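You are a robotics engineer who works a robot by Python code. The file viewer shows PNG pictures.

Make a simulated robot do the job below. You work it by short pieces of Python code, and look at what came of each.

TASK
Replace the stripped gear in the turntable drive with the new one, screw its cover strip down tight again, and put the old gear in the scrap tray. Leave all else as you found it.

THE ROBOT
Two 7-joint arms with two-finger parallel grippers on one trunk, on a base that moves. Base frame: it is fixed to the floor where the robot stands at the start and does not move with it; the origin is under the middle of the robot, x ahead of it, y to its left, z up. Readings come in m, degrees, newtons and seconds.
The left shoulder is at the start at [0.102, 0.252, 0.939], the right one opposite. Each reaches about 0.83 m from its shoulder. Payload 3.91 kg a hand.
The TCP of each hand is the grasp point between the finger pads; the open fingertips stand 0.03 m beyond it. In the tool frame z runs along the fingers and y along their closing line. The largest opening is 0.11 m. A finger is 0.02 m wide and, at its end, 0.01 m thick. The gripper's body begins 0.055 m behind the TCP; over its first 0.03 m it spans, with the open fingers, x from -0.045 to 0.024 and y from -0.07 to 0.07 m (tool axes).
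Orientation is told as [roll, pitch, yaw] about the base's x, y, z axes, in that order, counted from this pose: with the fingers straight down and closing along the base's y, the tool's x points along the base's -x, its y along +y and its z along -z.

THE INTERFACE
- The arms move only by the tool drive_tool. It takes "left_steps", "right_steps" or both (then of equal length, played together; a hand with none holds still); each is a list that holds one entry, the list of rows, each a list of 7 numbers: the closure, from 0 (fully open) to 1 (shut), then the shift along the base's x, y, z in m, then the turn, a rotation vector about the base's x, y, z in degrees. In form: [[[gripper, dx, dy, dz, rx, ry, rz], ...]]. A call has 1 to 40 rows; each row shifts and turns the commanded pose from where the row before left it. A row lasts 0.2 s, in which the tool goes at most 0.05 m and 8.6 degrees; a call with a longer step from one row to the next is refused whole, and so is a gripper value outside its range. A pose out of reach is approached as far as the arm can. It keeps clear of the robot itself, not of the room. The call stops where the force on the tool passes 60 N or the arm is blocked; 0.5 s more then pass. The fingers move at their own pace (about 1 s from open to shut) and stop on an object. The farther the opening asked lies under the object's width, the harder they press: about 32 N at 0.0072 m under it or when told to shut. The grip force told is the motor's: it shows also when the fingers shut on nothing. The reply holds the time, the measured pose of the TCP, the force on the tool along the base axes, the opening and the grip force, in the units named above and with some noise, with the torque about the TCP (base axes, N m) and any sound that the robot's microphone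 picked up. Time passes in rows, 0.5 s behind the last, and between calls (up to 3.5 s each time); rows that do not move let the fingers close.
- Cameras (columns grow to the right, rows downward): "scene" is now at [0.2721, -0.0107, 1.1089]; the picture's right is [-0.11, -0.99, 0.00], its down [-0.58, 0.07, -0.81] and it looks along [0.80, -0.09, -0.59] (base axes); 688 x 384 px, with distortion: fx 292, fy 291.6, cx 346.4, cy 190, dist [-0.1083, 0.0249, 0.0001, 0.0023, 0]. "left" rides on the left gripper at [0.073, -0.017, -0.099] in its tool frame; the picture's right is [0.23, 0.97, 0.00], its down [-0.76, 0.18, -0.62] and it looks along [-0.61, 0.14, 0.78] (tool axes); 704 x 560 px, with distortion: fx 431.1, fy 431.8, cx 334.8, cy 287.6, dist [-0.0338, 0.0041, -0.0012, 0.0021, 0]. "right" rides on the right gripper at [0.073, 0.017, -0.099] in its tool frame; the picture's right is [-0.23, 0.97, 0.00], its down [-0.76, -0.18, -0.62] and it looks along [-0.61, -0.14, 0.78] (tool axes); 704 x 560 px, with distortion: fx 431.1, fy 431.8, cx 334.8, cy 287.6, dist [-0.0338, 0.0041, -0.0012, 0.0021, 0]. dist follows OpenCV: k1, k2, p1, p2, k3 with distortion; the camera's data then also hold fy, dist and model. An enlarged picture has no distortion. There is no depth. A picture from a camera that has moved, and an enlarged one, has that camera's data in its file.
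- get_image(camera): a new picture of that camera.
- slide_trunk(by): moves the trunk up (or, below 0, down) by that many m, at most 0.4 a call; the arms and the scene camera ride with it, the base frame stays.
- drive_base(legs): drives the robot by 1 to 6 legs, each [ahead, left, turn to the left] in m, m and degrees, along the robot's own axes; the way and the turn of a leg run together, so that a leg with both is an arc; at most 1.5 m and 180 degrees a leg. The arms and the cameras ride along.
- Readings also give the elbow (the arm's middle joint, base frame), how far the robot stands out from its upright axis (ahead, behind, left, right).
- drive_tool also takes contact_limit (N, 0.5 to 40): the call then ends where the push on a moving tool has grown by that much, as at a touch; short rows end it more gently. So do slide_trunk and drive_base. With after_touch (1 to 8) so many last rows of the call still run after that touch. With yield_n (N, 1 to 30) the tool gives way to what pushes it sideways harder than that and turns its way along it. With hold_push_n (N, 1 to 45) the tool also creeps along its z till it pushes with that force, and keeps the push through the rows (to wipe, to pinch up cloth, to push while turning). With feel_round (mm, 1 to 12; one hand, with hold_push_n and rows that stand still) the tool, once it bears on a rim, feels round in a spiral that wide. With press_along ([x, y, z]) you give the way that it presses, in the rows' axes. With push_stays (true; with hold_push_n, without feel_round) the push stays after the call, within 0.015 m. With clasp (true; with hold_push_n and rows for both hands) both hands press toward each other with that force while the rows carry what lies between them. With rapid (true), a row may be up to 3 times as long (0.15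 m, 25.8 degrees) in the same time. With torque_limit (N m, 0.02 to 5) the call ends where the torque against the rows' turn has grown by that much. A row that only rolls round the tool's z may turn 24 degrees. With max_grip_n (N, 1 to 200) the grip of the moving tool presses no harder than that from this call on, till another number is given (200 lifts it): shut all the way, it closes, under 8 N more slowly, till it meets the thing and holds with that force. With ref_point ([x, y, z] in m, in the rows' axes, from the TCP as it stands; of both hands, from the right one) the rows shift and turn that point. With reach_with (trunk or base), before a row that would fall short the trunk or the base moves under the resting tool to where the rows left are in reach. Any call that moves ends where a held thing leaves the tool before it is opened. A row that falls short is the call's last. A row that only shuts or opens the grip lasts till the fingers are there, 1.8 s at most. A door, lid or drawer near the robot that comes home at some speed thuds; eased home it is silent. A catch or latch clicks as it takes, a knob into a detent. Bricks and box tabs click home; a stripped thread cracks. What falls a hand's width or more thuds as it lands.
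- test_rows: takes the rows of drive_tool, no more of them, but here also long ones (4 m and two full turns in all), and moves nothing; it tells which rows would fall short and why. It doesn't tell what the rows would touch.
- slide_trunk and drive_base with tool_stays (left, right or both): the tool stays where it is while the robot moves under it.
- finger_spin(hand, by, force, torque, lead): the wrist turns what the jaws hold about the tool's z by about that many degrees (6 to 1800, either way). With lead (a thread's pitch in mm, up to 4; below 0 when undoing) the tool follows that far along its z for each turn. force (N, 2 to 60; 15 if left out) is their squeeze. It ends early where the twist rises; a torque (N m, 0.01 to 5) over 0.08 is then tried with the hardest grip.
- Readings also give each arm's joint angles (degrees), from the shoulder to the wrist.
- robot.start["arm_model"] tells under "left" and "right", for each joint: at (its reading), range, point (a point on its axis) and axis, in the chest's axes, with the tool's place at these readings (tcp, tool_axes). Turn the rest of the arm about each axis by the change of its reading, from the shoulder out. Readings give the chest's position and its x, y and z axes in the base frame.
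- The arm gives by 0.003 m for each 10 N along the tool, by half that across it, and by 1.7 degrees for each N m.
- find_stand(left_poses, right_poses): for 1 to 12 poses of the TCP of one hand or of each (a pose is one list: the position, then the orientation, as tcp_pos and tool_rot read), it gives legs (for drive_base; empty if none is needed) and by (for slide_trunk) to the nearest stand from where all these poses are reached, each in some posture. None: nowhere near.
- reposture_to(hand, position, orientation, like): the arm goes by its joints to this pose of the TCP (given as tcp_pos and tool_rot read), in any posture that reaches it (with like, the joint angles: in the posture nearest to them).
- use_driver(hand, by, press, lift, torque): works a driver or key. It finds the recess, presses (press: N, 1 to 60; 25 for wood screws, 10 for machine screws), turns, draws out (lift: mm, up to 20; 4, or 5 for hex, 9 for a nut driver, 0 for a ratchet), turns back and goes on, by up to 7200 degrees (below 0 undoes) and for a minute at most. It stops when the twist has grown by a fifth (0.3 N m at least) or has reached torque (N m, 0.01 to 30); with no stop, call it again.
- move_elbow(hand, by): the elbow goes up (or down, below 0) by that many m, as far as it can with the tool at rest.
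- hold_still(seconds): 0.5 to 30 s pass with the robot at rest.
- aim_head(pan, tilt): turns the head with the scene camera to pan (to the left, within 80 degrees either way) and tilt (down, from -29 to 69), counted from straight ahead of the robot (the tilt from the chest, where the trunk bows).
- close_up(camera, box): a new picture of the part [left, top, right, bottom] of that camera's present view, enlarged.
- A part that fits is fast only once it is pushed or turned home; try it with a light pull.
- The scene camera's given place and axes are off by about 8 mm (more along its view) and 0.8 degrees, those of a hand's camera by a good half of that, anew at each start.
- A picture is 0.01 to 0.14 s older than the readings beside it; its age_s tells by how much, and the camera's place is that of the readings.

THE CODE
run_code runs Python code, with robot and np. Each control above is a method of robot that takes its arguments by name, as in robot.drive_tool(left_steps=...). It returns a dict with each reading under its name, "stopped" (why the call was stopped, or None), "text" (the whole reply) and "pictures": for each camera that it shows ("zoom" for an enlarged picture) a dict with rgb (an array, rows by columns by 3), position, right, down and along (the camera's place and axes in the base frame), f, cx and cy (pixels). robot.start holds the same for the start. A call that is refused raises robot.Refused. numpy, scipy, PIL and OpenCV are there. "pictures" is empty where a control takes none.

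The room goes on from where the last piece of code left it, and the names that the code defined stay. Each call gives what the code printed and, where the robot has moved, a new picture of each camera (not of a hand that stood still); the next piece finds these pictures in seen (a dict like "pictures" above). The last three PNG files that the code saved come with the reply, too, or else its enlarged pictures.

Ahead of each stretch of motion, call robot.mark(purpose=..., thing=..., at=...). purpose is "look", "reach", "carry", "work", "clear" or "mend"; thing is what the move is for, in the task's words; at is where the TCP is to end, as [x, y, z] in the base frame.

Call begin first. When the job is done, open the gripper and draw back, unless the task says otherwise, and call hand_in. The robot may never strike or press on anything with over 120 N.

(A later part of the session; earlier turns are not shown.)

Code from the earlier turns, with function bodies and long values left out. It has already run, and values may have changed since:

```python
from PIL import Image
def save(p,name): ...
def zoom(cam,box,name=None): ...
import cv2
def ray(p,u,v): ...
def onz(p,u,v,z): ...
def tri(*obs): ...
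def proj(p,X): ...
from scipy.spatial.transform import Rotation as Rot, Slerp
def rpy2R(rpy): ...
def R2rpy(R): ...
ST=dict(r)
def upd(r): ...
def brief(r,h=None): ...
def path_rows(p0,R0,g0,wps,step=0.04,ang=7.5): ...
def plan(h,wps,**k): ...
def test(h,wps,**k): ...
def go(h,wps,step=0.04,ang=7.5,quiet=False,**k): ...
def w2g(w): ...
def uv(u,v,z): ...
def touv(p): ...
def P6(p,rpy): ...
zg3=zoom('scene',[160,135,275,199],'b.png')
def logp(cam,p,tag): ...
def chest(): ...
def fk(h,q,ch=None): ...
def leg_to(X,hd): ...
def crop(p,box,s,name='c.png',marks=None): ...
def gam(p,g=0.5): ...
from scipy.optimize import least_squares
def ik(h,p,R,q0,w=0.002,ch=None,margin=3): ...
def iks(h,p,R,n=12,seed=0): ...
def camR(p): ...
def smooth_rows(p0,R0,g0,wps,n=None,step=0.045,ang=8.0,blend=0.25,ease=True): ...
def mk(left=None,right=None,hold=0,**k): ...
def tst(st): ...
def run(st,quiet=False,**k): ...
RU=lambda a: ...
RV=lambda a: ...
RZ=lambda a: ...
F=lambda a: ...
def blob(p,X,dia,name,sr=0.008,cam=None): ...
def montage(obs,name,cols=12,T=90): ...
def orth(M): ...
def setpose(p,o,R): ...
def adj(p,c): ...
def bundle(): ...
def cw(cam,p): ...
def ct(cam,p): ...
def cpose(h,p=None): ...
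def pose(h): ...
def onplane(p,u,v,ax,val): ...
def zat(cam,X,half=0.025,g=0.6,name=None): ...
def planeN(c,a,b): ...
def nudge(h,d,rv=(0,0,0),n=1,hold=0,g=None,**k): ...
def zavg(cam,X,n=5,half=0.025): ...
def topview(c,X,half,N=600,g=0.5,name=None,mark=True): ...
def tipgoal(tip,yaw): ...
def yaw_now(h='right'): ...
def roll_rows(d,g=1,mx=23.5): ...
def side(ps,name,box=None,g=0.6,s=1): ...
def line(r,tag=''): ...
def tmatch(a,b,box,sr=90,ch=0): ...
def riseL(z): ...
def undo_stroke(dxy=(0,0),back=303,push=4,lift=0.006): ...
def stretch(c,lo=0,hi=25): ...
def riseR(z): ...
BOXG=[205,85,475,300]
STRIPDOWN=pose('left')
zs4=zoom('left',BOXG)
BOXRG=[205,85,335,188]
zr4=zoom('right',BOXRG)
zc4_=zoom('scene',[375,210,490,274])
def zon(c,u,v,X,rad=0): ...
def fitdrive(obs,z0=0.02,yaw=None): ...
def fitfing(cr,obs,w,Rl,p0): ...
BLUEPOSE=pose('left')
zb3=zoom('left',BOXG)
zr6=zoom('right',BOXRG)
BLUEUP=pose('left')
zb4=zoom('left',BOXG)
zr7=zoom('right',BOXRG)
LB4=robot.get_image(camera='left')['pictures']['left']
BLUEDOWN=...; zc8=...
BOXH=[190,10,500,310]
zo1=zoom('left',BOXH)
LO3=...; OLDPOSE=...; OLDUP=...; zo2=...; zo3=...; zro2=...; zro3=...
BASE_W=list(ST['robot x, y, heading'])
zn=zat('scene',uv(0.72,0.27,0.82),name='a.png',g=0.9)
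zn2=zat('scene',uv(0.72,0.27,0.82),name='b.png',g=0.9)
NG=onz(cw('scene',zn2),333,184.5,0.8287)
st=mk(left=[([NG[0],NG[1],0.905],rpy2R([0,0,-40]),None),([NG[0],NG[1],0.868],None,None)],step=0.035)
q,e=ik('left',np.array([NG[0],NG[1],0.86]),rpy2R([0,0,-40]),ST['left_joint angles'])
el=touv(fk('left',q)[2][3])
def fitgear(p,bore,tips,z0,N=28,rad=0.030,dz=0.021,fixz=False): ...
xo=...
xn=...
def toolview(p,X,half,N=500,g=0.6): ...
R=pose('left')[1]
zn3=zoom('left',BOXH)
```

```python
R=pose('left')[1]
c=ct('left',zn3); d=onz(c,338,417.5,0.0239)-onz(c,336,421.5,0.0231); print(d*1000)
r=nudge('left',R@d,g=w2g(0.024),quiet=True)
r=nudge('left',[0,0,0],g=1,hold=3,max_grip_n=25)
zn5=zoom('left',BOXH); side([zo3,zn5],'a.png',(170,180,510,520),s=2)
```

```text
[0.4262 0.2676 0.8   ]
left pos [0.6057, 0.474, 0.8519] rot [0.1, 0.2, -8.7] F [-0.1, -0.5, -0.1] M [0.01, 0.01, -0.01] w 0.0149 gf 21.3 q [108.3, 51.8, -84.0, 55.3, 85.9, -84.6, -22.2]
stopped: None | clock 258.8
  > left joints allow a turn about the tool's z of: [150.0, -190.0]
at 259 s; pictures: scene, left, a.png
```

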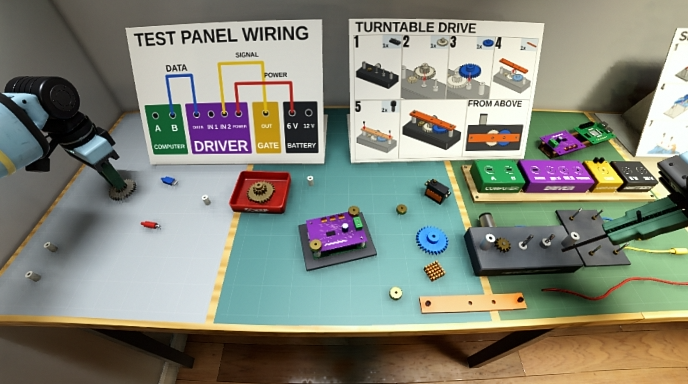

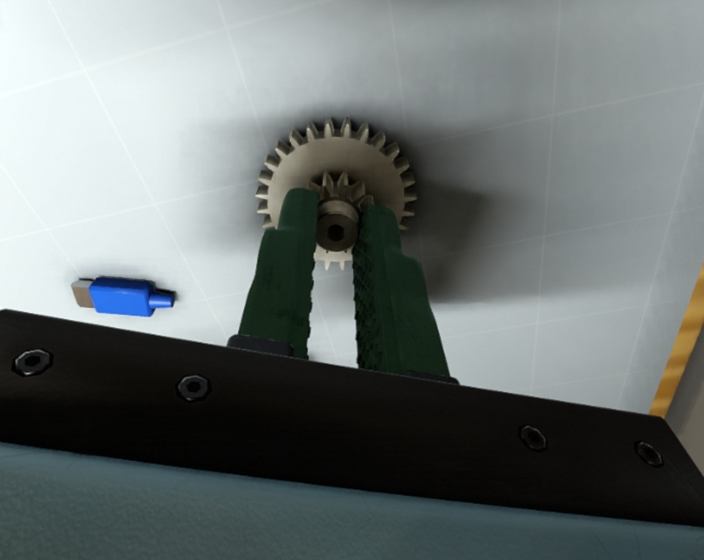

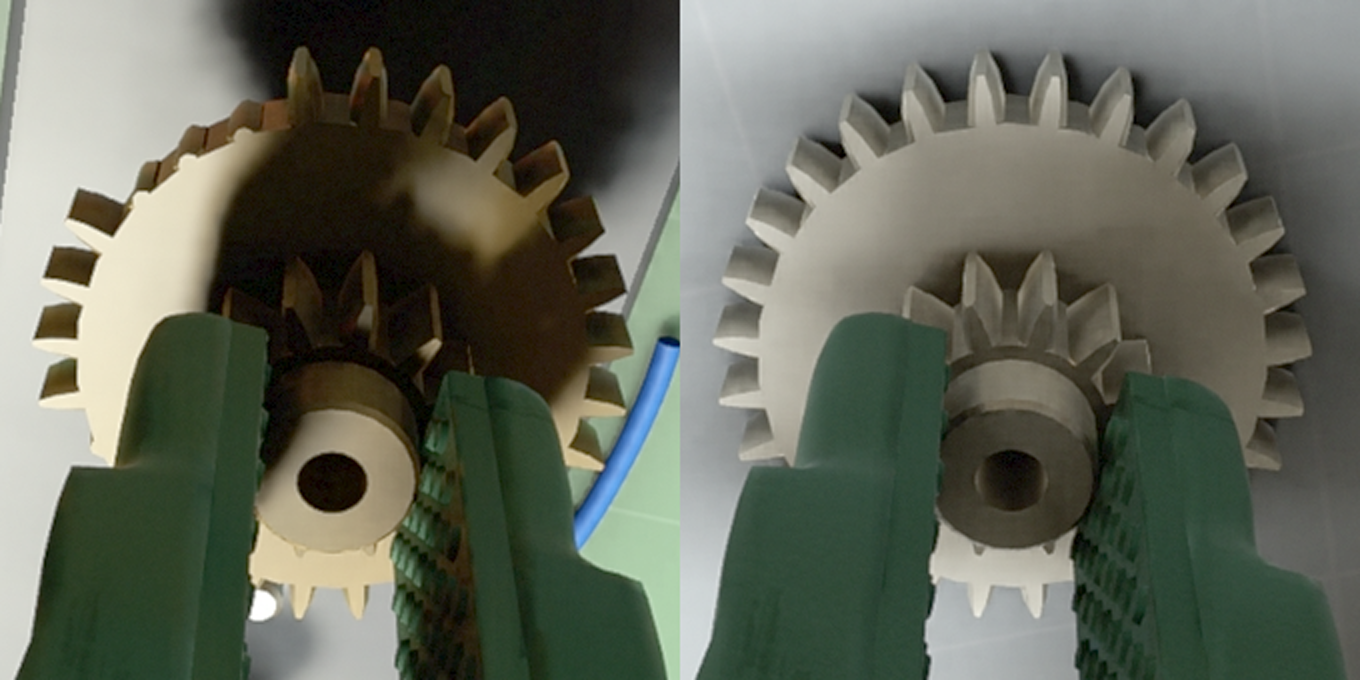

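```python
robot.mark(purpose='carry',thing='new gear',at=F(OLDPOSE[0]))
p,R=pose('left')
st=mk(left=[(p+[0,0,0.05],None,None),(uv(0.68,0.12,0.95),rpy2R([0,0,-30]),None)],step=0.04)
if tst(st):
    r=run(st)
    leg=leg_to(BASE_W[:2],BASE_W[2]); print(leg)
    r=upd(robot.drive_base(legs=[leg])); print(r['robot x, y, heading'],r['stopped'])
    st=mk(left=[(OLDUP[0]+[0,0,0.022],OLDUP[1],None),(OLDUP[0]+[0,0,0.001],None,None)],step=0.045)
    if r['stopped'] is None and tst(st): r=run(st)
zn6=zoom('left',BOXH); side([zo3,zn6],'a.png'); zr9=zoom('right',BOXRG); side([zro3,zr9],'b.png')
```

```text
{'left_steps': 8} every row is in reach
left pos [0.6152, 0.3123, 0.9501] rot [0.2, -0.1, -29.9] F [0.1, 0.1, 0.6] M [0.05, 0.01, 0.02] w 0.0149 gf 21.0 q [117.9, 53.0, -83.5, 87.3, 89.0, -95.6, -12.4]
stopped: None | clock 260.8
  > left joints allow a turn about the tool's z of: [160.0, -180.0]
[0.0018052417015298732, -0.18757654446878974, -0.09999999999999787]
[0.2303, -0.3676, 16.7] None
{'left_steps': 14} every row is in reach
left pos [0.7033, -0.3529, 0.9271] rot [-0.3, -0.1, -71.6] F [0.1, -0.3, -0.5] M [0.03, 0.0, -0.02] w 0.0149 gf 20.9 q [117.1, -7.3, -87.1, 77.1, 87.9, -92.6, -4.1]
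stopped: None | clock 266.2
  > left joints allow a turn about the tool's z of: [160.0, -180.0]
at 266 s; pictures: scene, right, left, a.png, b.png
```

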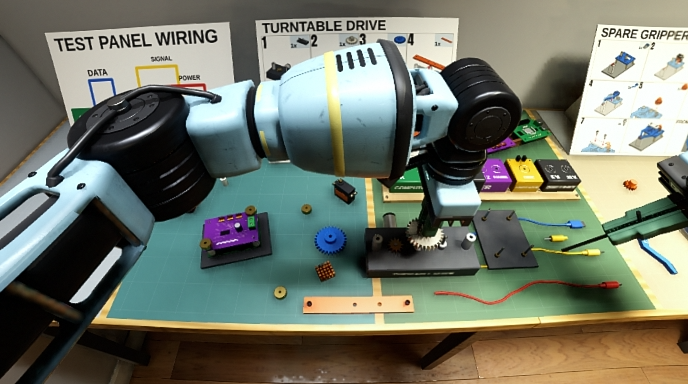

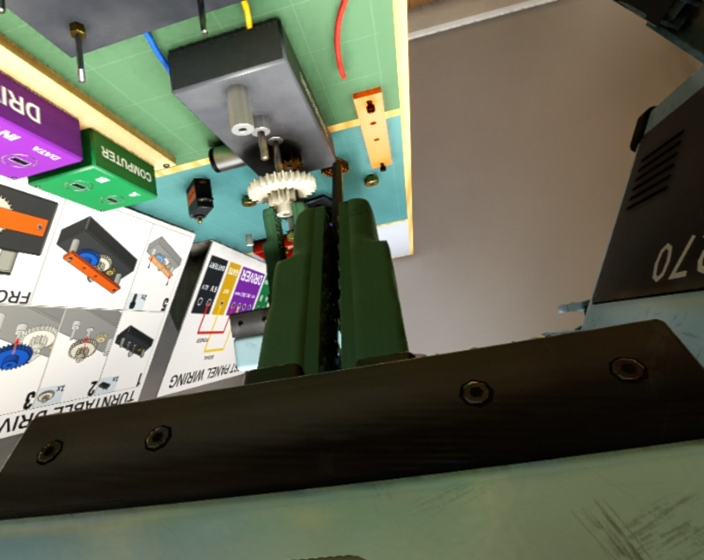

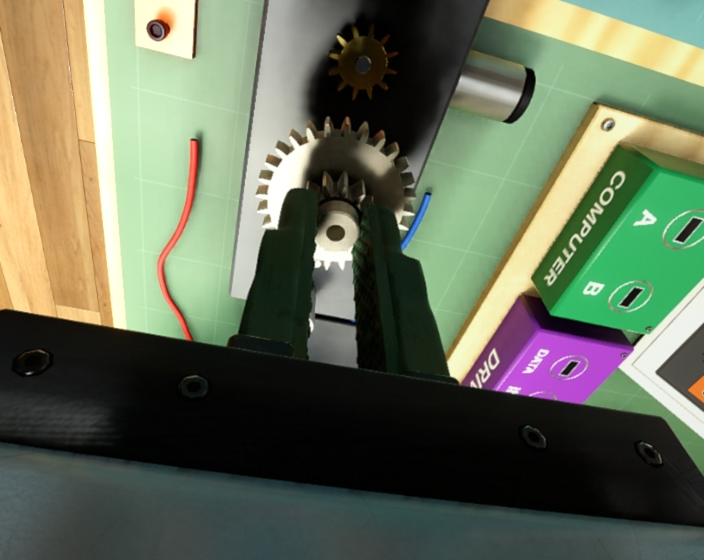

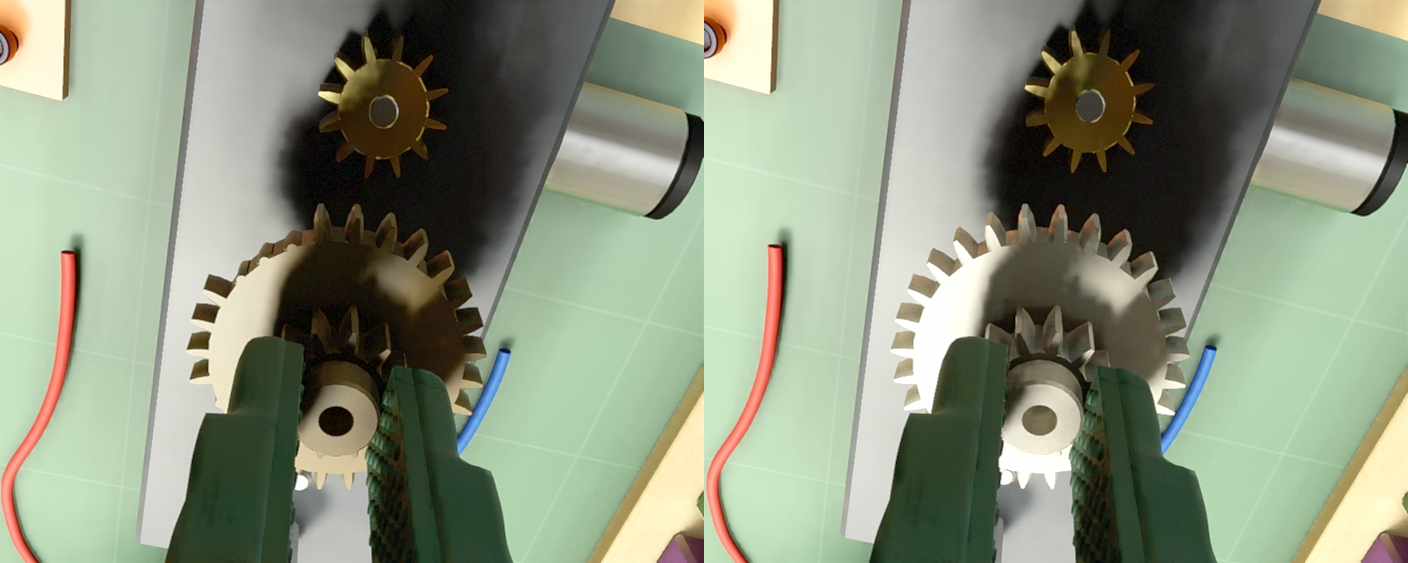

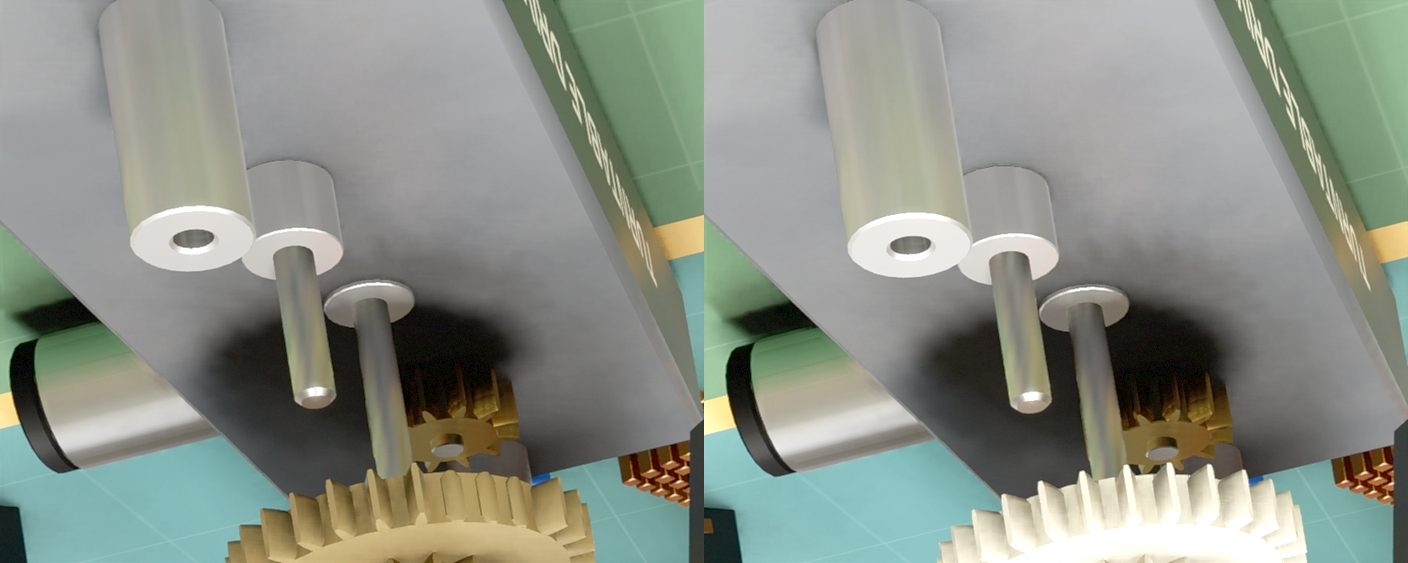

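```python
def grey(p): 
    q=dict(p); q['rgb']=np.repeat((p['rgb'].astype(np.float32).mean(2,keepdims=True)/255)**0.7*255,3,2); return q
def relpose(feats,zref_tcp,at):
    """feats: (ref pic, cur pic, (u,v), world z, half). gives the shift (tool axes) of point `at` and the turn that bring the hand to the reference pose"""
    D=[]
    for a,b,(u,v),zw,h in feats:
        d,sc_=tmatch(grey(a),grey(b),(int(u-h),int(v-h),int(u+h),int(v+h)),sr=25)
        D.append((onz(ct('left',a),u,v,zref_tcp-zw),ct('left',b),np.array([u,v])+d,sc_))
    def res(x):
        Rm=Rot.from_rotvec(x[3:]).as_matrix(); return np.concatenate([proj(c,Rm@X+x[:3])-q for X,c,q,s in D])
    s=least_squares(res,np.zeros(6),x_scale=1e-3,loss='soft_l1',f_scale=0.5); x=s.x
    d=Rot.from_rotvec(x[3:]).apply(at)+x[:3]-at
    print('scores',np.round([a[3] for a in D],2),'res',s.fun.round(1)); print('shift (mm)',d*1000,'turn',np.degrees(x[3:])); return d,np.degrees(x[3:])
Lc=seen['left']
def featsO(Lc,z): return [(zo3,z,(384,112),0.8445,20),(zo3,z,(68,255),0.802,14),(zo3,z,(504,352),0.802,12),(zo3,z,(64,95),0.805,14),(zo3,z,(655,210),0.815,16),(zo3,z,(143,538),0.832,12),
  (LO3,Lc,(606,126),0.809,10),(LO3,Lc,(155,32),0.812,13),(LO3,Lc,(630,297),0.835,20),(LO3,Lc,(570,368),0.835,20),(LO3,Lc,(590,210),0.826,20),(LO3,Lc,(500,350),0.826,16)]
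d,rv=relpose(featsO(Lc,zn6),0.9257,np.array([0,0,0.052]))
```

```text
scores [0.84 1.   0.99 0.99 0.99 0.98 0.96 0.99 0.95 0.98 0.99 0.98] res [ 0.  -0.1 -0.   0.  -0.2  0.1 -0.1  0.1  0.3 -0.1 -0.2 -0.1 -0.1  0.3  0.1  0.1  0.1  0.1  0.2 -0.1 -0.2 -0.2 -0.1 -0.2]
shift (mm) [ 1.0023 -0.0316  1.0165] turn [-0.3782  0.044   0.1968]
at 266 s; pictures: none, as the robot has not moved
```

```python
def tool_nudge(d,rv,at,dz=0,**k):
    R=pose('left')[1]; at=np.array(at); dt=np.array(d)-(Rot.from_rotvec(rv,degrees=True).apply(at)-at)
    return nudge('left',R@dt+[0,0,dz],rv=R@np.array(rv),**k)
r=tool_nudge(d+[0.00025,0,0],rv,[0,0,0.052],dz=-0.003,quiet=True)
r=run({'left_steps':[[[1,0,0,-0.001,0,0,0]]*6+[[1,0,0,-0.003,0,0,0]]*7+[[1,0,0,-0.0012,0,0,0]]*12]},contact_limit=4)
print(OLDPOSE[0])
zn7=zoom('left',BOXH); side([zo2,zn7],'a.png'); zr9=zoom('right',BOXRG); side([zro2,zr9],'b.png',g=0.9)
```

```text
left pos [0.7043, -0.3513, 0.8866] rot [0.2, -0.1, -72.2] F [1.2, 0.4, -0.1] M [-0.01, 0.03, -0.01] w 0.0149 gf 20.7 q [113.3, -6.9, -89.8, 77.5, 84.2, -89.6, -4.5]
stopped: stopped in row 23 (left hand): the force on the tool changed by as much as was asked; the commanded pose now lies on the row's line, as far along as the tool got | clock 271.9
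  > left joints allow a turn about the tool's z of: [160.0, -180.0]
  > stopped in row 23 (left hand): the force on the tool changed by as much as was asked; the commanded pose now lies on the row's line, as far along as the tool got
[ 0.7042 -0.3526  0.8857]
at 272 s; pictures: scene, left, a.png, b.png
```

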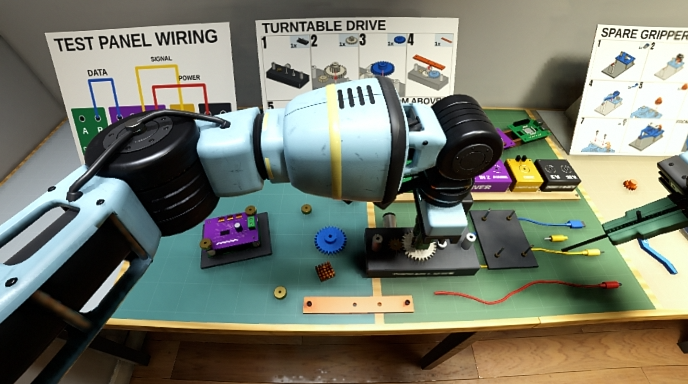

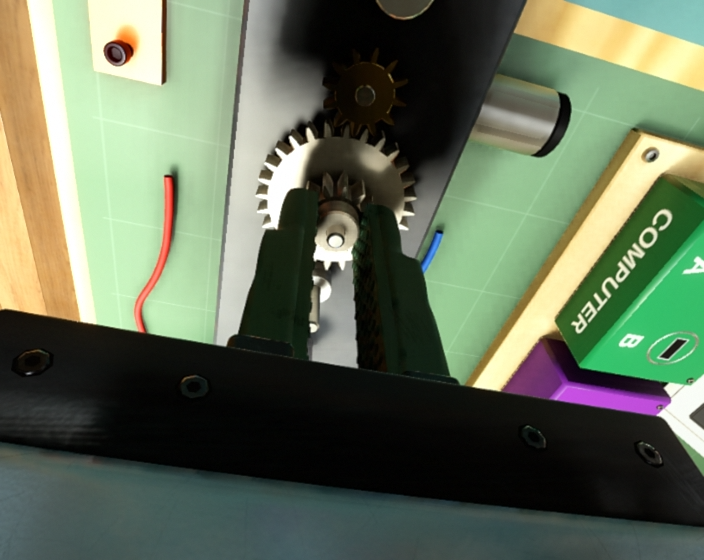

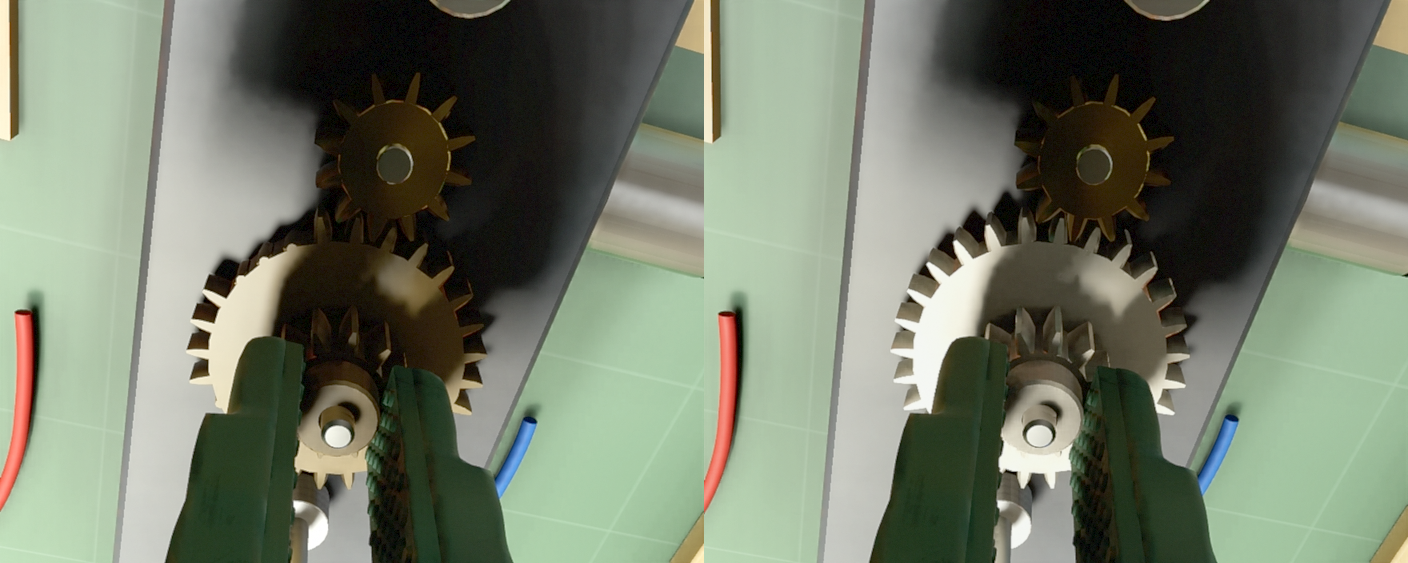

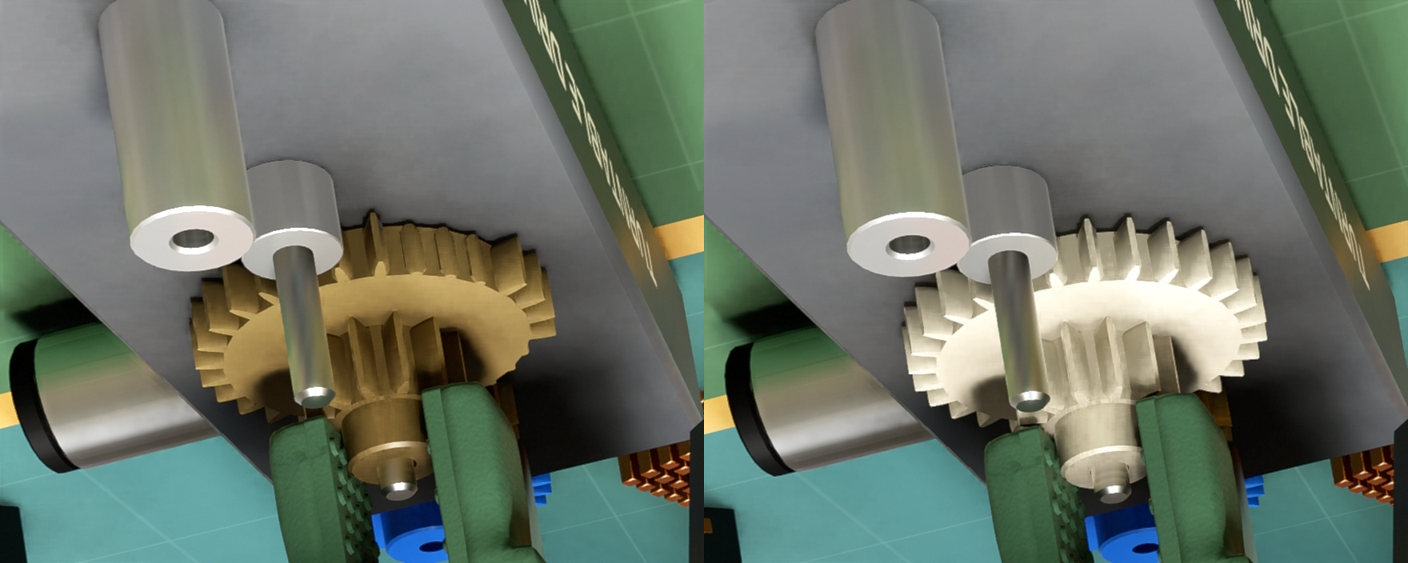

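```python
robot.mark(purpose='clear',thing='new gear',at=F(OLDPOSE[0]+[0,0,0.035]))
r=nudge('left',[0,0,0],g=w2g(0.034),quiet=True)
robot.mark(purpose='reach',thing='blue gear',at=F(BLUEDOWN[0]))
p,R=pose('left'); B=BLUEDOWN[0]
st=mk(left=[([p[0],p[1],0.92],None,None),([B[0],B[1],0.92],BLUEDOWN[1],None),(B+[0,0,0.0025],None,None)],step=0.035)
if tst(st): r=run(st)
zb5=zoom('left',BOXG); side([zb4,zb5],'a.png'); zr9=zoom('right',BOXRG); zc9=zoom('scene',[375,210,490,274]); side([zc8,zc9],'b.png',g=0.9)
```

```text
{'left_steps': 10} every row is in reach
left pos [0.6888, -0.1981, 0.8411] rot [0.2, 0.0, -72.2] F [-0.4, 0.1, 1.1] M [-0.02, -0.01, 0.01] w 0.034 gf 0.1 q [108.5, 17.4, -90.9, 94.8, 79.6, -86.8, -11.2]
stopped: None | clock 274.8
  > left joints allow a turn about the tool's z of: [160.0, -190.0]
at 275 s; pictures: scene, left, a.png, b.png
```

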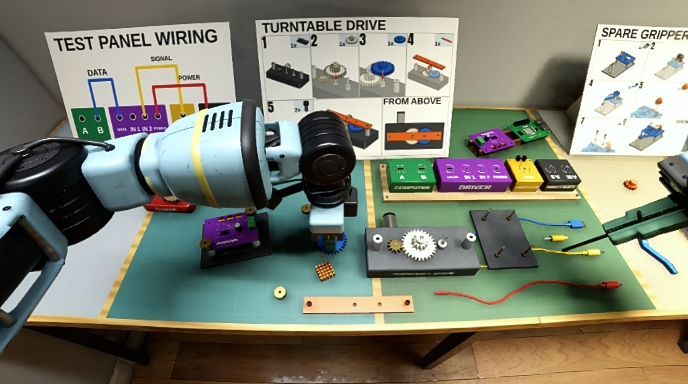

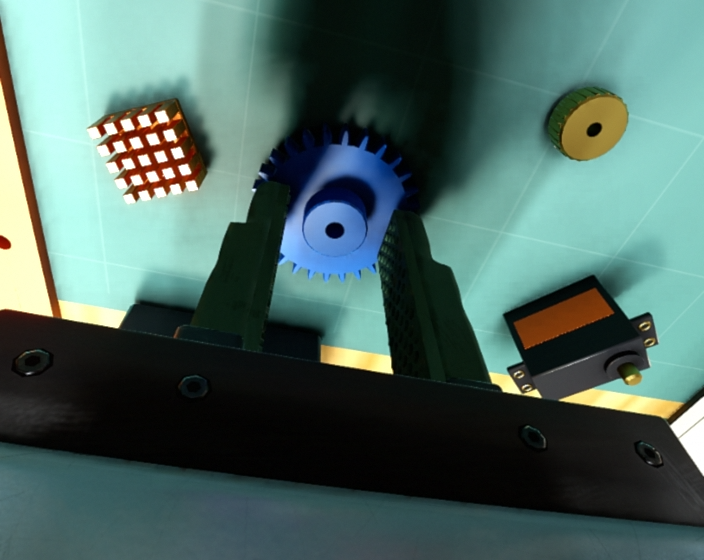

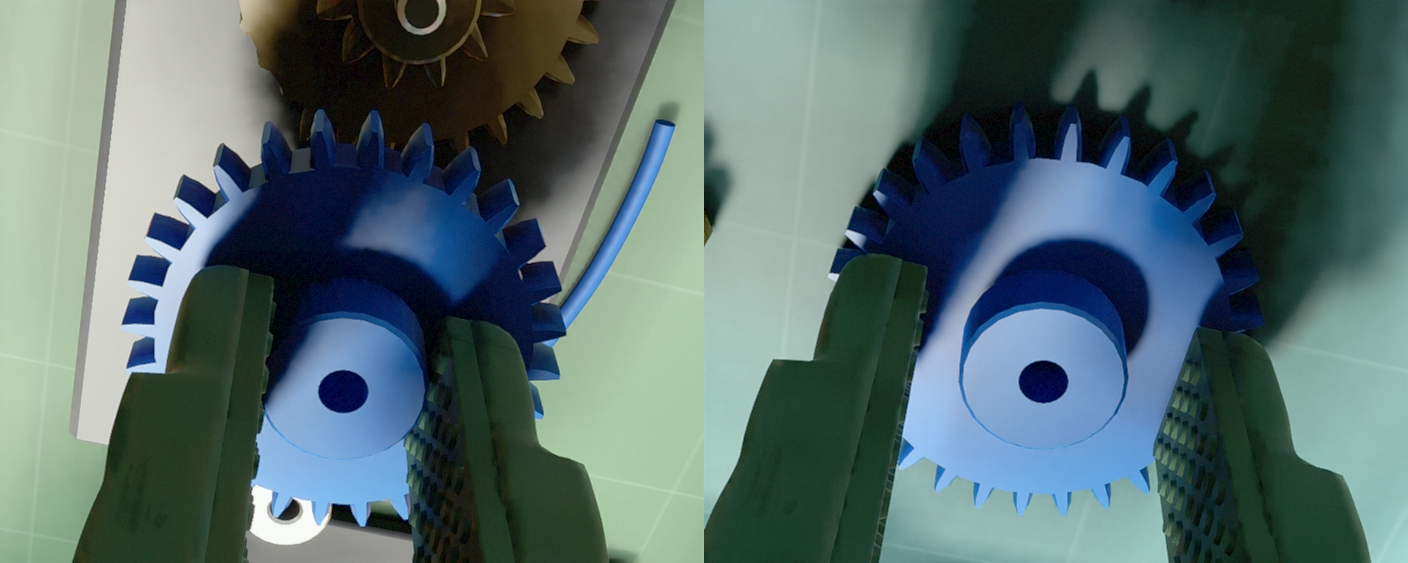

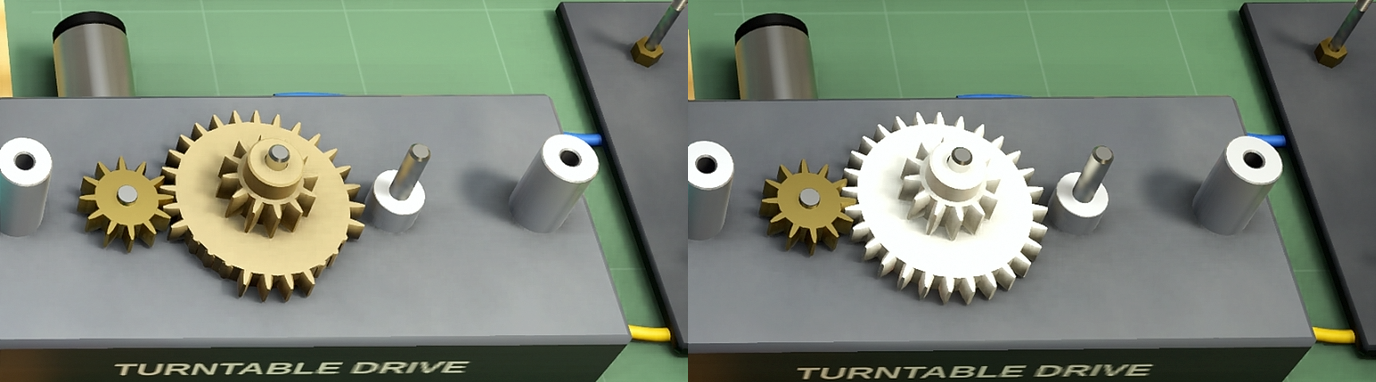

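```python
c=ct('left',zb5); d=onz(c,339.5,381.5,0.0223+0.0021)-onz(c,343,391.5,0.0223); print(d*1000)
R=pose('left')[1]
r=nudge('left',R@d,rv=(0,0,0.15),g=w2g(0.028),quiet=True)
r=nudge('left',[0,0,0],g=1,hold=3,max_grip_n=20)
zb6=zoom('left',BOXG); side([zb4,zb6],'c.png',(110,100,580,540))
if 0.019<r['left_grip_width']<0.023:
    robot.mark(purpose='carry',thing='blue gear',at=F(BLUEPOSE[0]))
    p,R=pose('left'); B=BLUEUP[0]
    st=mk(left=[([p[0],p[1],0.928],None,None),([B[0],B[1],0.928],BLUEUP[1],None),(B,None,None)],step=0.035)
    if tst(st): r=run(st)
    zb7=zoom('left',BOXG); side([zb4,zb7],'a.png'); zr9=zoom('right',BOXRG); side([zr7,zr9],'b.png',g=0.9)
```

```text
[ 0.1155 -0.4929  2.1   ]
left pos [0.689, -0.1993, 0.8401] rot [0.2, 0.1, -71.7] F [0.0, -0.1, -0.7] M [0.01, 0.0, -0.03] w 0.021 gf 17.8 q [108.4, 17.5, -90.9, 95.0, 79.4, -86.8, -10.5]
stopped: None | clock 277.1
  > left joints allow a turn about the tool's z of: [160.0, -190.0]
{'left_steps': 11} every row is in reach
left pos [0.7169, -0.3897, 0.9155] rot [0.2, 0.2, -72.2] F [-0.3, 0.6, -0.1] M [-0.01, 0.05, -0.03] w 0.021 gf 18.1 q [115.5, -14.9, -87.5, 67.0, 85.8, -92.0, -7.1]
stopped: None | clock 279.8
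  > left joints allow a turn about the tool's z of: [160.0, -180.0]
at 280 s; pictures: scene, left, c.png, a.png, b.png
```

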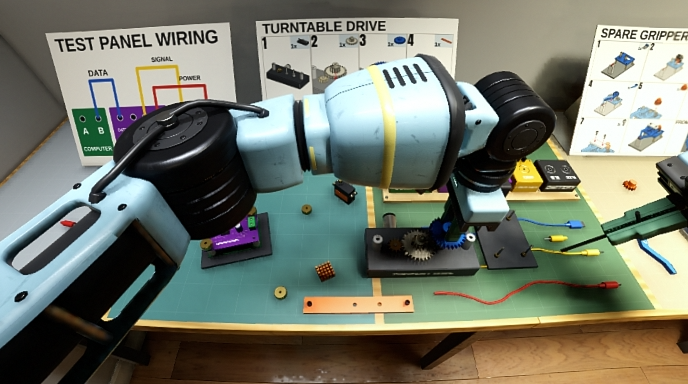

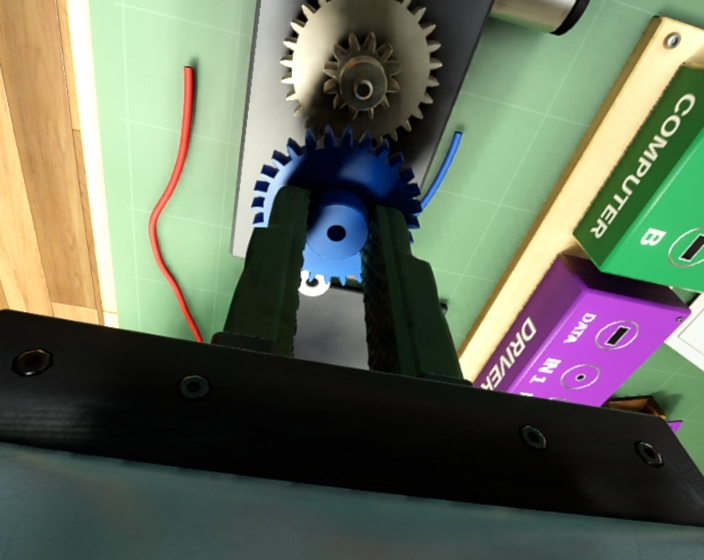

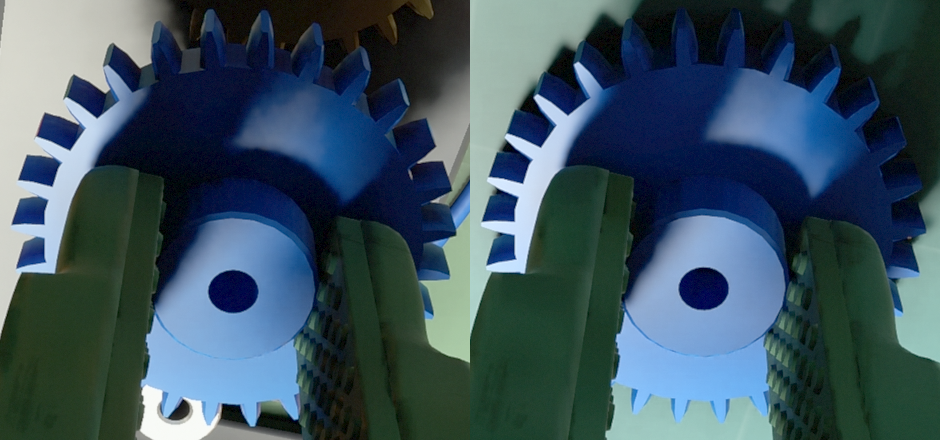

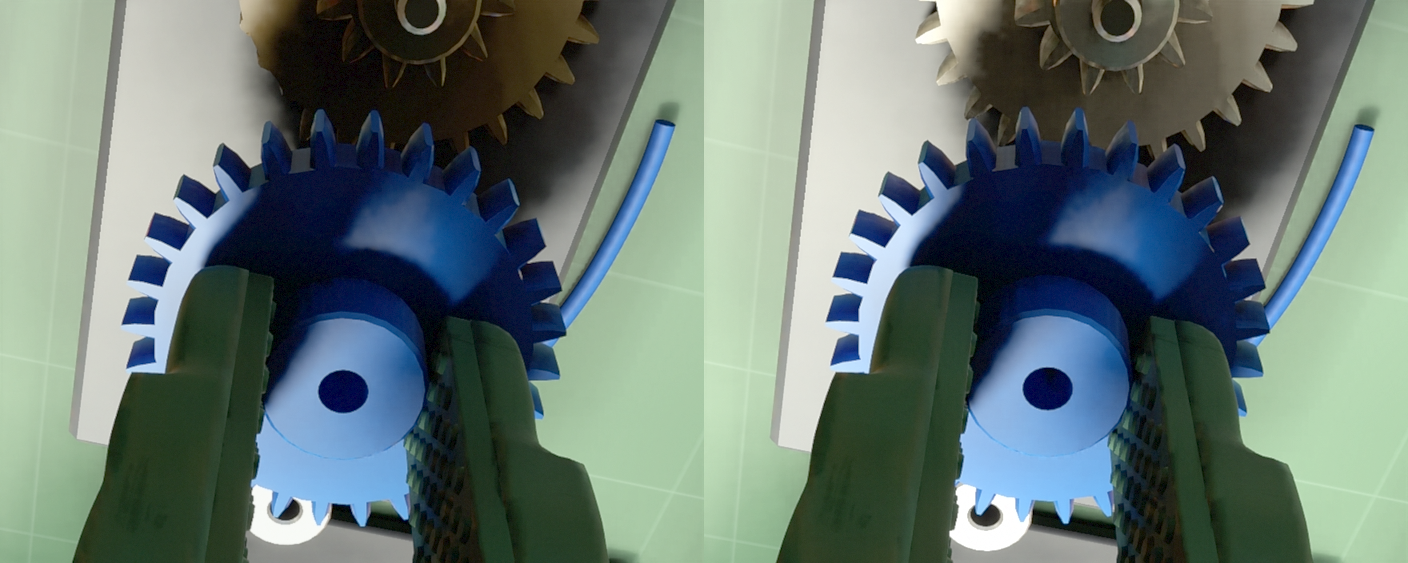

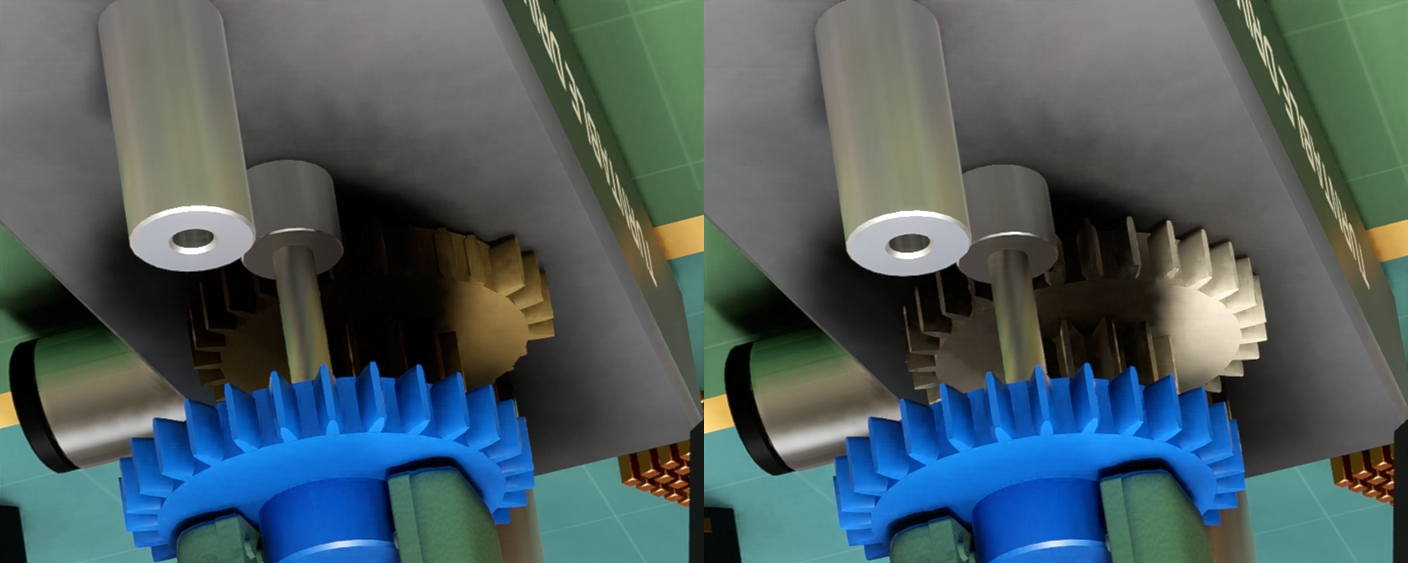

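```python
Lc=seen['left']
fe=[(zb4,zb7,(665,127),0.802,14),(zb4,zb7,(76,436),0.832,12),(LB4,Lc,(367,87),0.868,9),(LB4,Lc,(190,66),0.802,10),(LB4,Lc,(674,40),0.809,10),(LB4,Lc,(617,331),0.835,22),(LB4,Lc,(581,376),0.835,18),(LB4,Lc,(645,170),0.826,22),(LB4,Lc,(515,340),0.826,18),(LB4,Lc,(156,220),0.802,18)]
d,rv=relpose(fe,0.9165,np.array([0,0,0.0403]))
c=ct('left',zb7); di=onz(c,343.5,389,0.0223)-onz(c,343,391.5,0.0223); print(di*1000)
if np.linalg.norm(d[:2])<0.0025 and np.abs(rv).max()<0.8:
    r=tool_nudge(d-di,rv,[0,0,0.0403],dz=-0.0055,quiet=True)
    r=run({'left_steps':[[[1,0,0,-0.001,0,0,0]]*6+[[1,0,0,-0.003,0,0,0]]*3+[[1,0,0,-0.0012,0,0,0]]*13]},contact_limit=4)
    print(BLUEPOSE[0])
    zb8=zoom('left',BOXG); side([zb3,zb8],'a.png'); zr9=zoom('right',BOXRG); side([zr6,zr9],'b.png',g=0.9)
```

```text
scores [0.99 0.98 0.93 0.99 0.95 0.99 0.95 0.98 0.98 0.99] res [-0.  -0.1 -0.   0.2 -0.1 -0.   0.2  0.1  0.   0.2  0.   0.  -0.1 -0.   0.1 -0.1 -0.1  0.  -0.  -0.2]
shift (mm) [-0.989  -0.6209 -0.4556] turn [-0.0067 -0.1689 -0.2706]
[ 0.3754 -0.0249  0.    ]
left pos [0.7172, -0.391, 0.8848] rot [0.1, -0.1, -71.9] F [-0.4, 0.9, -0.1] M [0.03, -0.01, 0.03] w 0.021 gf 18.4 q [112.4, -14.9, -89.3, 66.7, 83.4, -89.6, -6.9]
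stopped: stopped in row 21 (left hand): the force on the tool changed by as much as was asked; the commanded pose now lies on the row's line, as far along as the tool got | clock 285.0
  > left joints allow a turn about the tool's z of: [160.0, -180.0]
  > stopped in row 21 (left hand): the force on the tool changed by as much as was asked; the commanded pose now lies on the row's line, as far along as the tool got
[ 0.7165 -0.3905  0.8841]
at 285 s; pictures: scene, left, a.png, b.png
```

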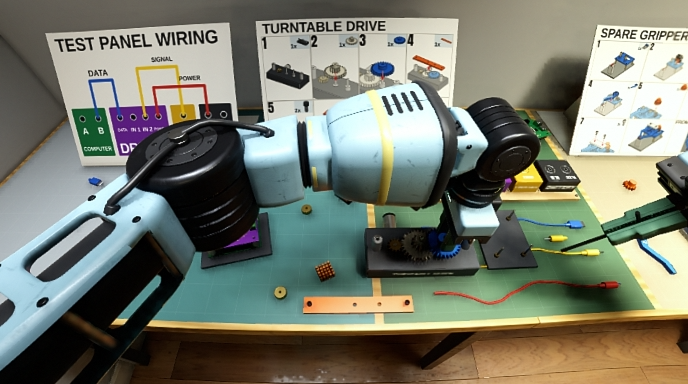

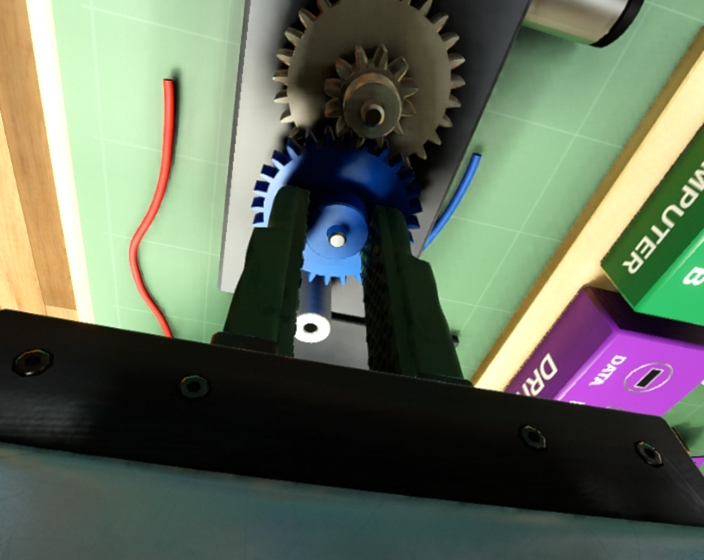

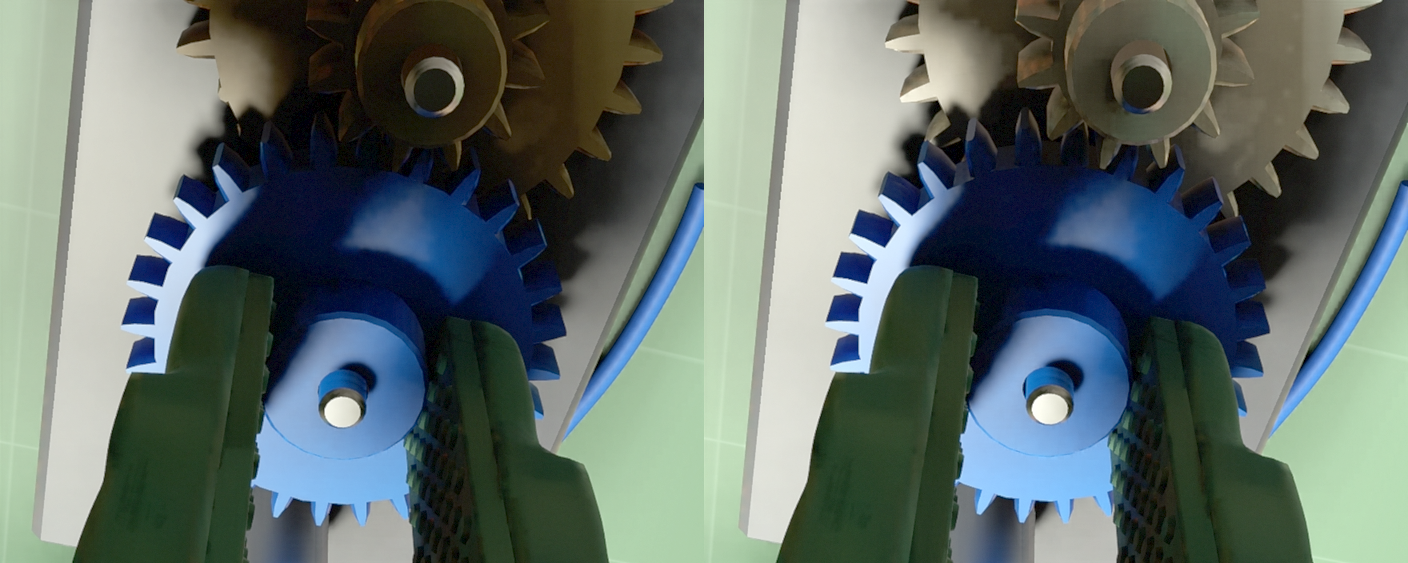

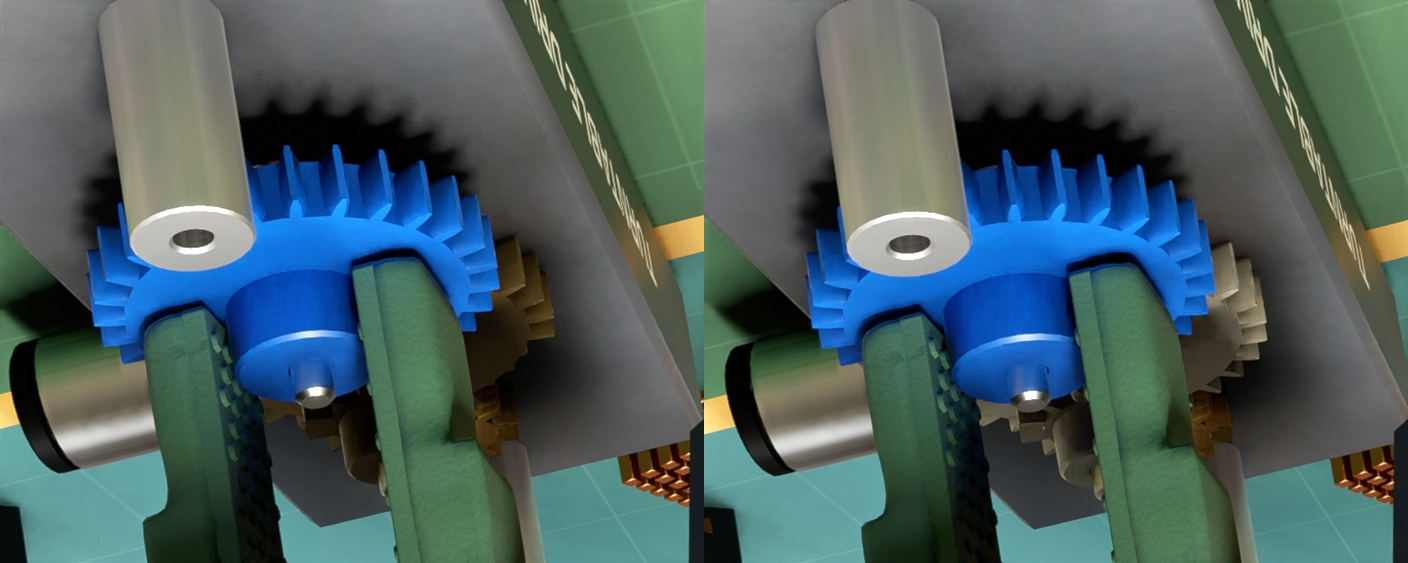

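```python
robot.mark(purpose='clear',thing='blue gear',at=F(BLUEPOSE[0]+[0,0,0.035]))
r=nudge('left',[0,0,0],g=w2g(0.04),quiet=True)
robot.mark(purpose='reach',thing='cover strip',at=F(STRIPDOWN[0]))
p,R=pose('left'); B=STRIPDOWN[0]
st=mk(left=[([p[0],p[1],0.922],None,None),([B[0],B[1],0.922],STRIPDOWN[1],None),(B+[0,0,0.003],None,None)],step=0.035)
if tst(st): r=run(st)
zs5=zoom('left',BOXG); side([zs4,zs5],'a.png'); zr9=zoom('right',BOXRG); side([zr4,zr9],'b.png',g=0.9); zc9=zoom('scene',[375,210,490,274]); side([zc4_,zc9],'c.png',g=0.9)
```

```text
{'left_steps': 11} every row is in reach
left pos [0.5875, -0.2806, 0.8345] rot [-0.1, 0.1, -71.9] F [0.1, 0.0, -0.3] M [0.0, -0.03, 0.0] w 0.0404 gf 0.1 q [106.5, 11.1, -94.3, 111.2, 76.5, -88.5, 12.3]
stopped: None | clock 288.1
  > left joints allow a turn about the tool's z of: [180.0, -170.0]
at 288 s; pictures: scene, left, a.png, b.png, c.png
```

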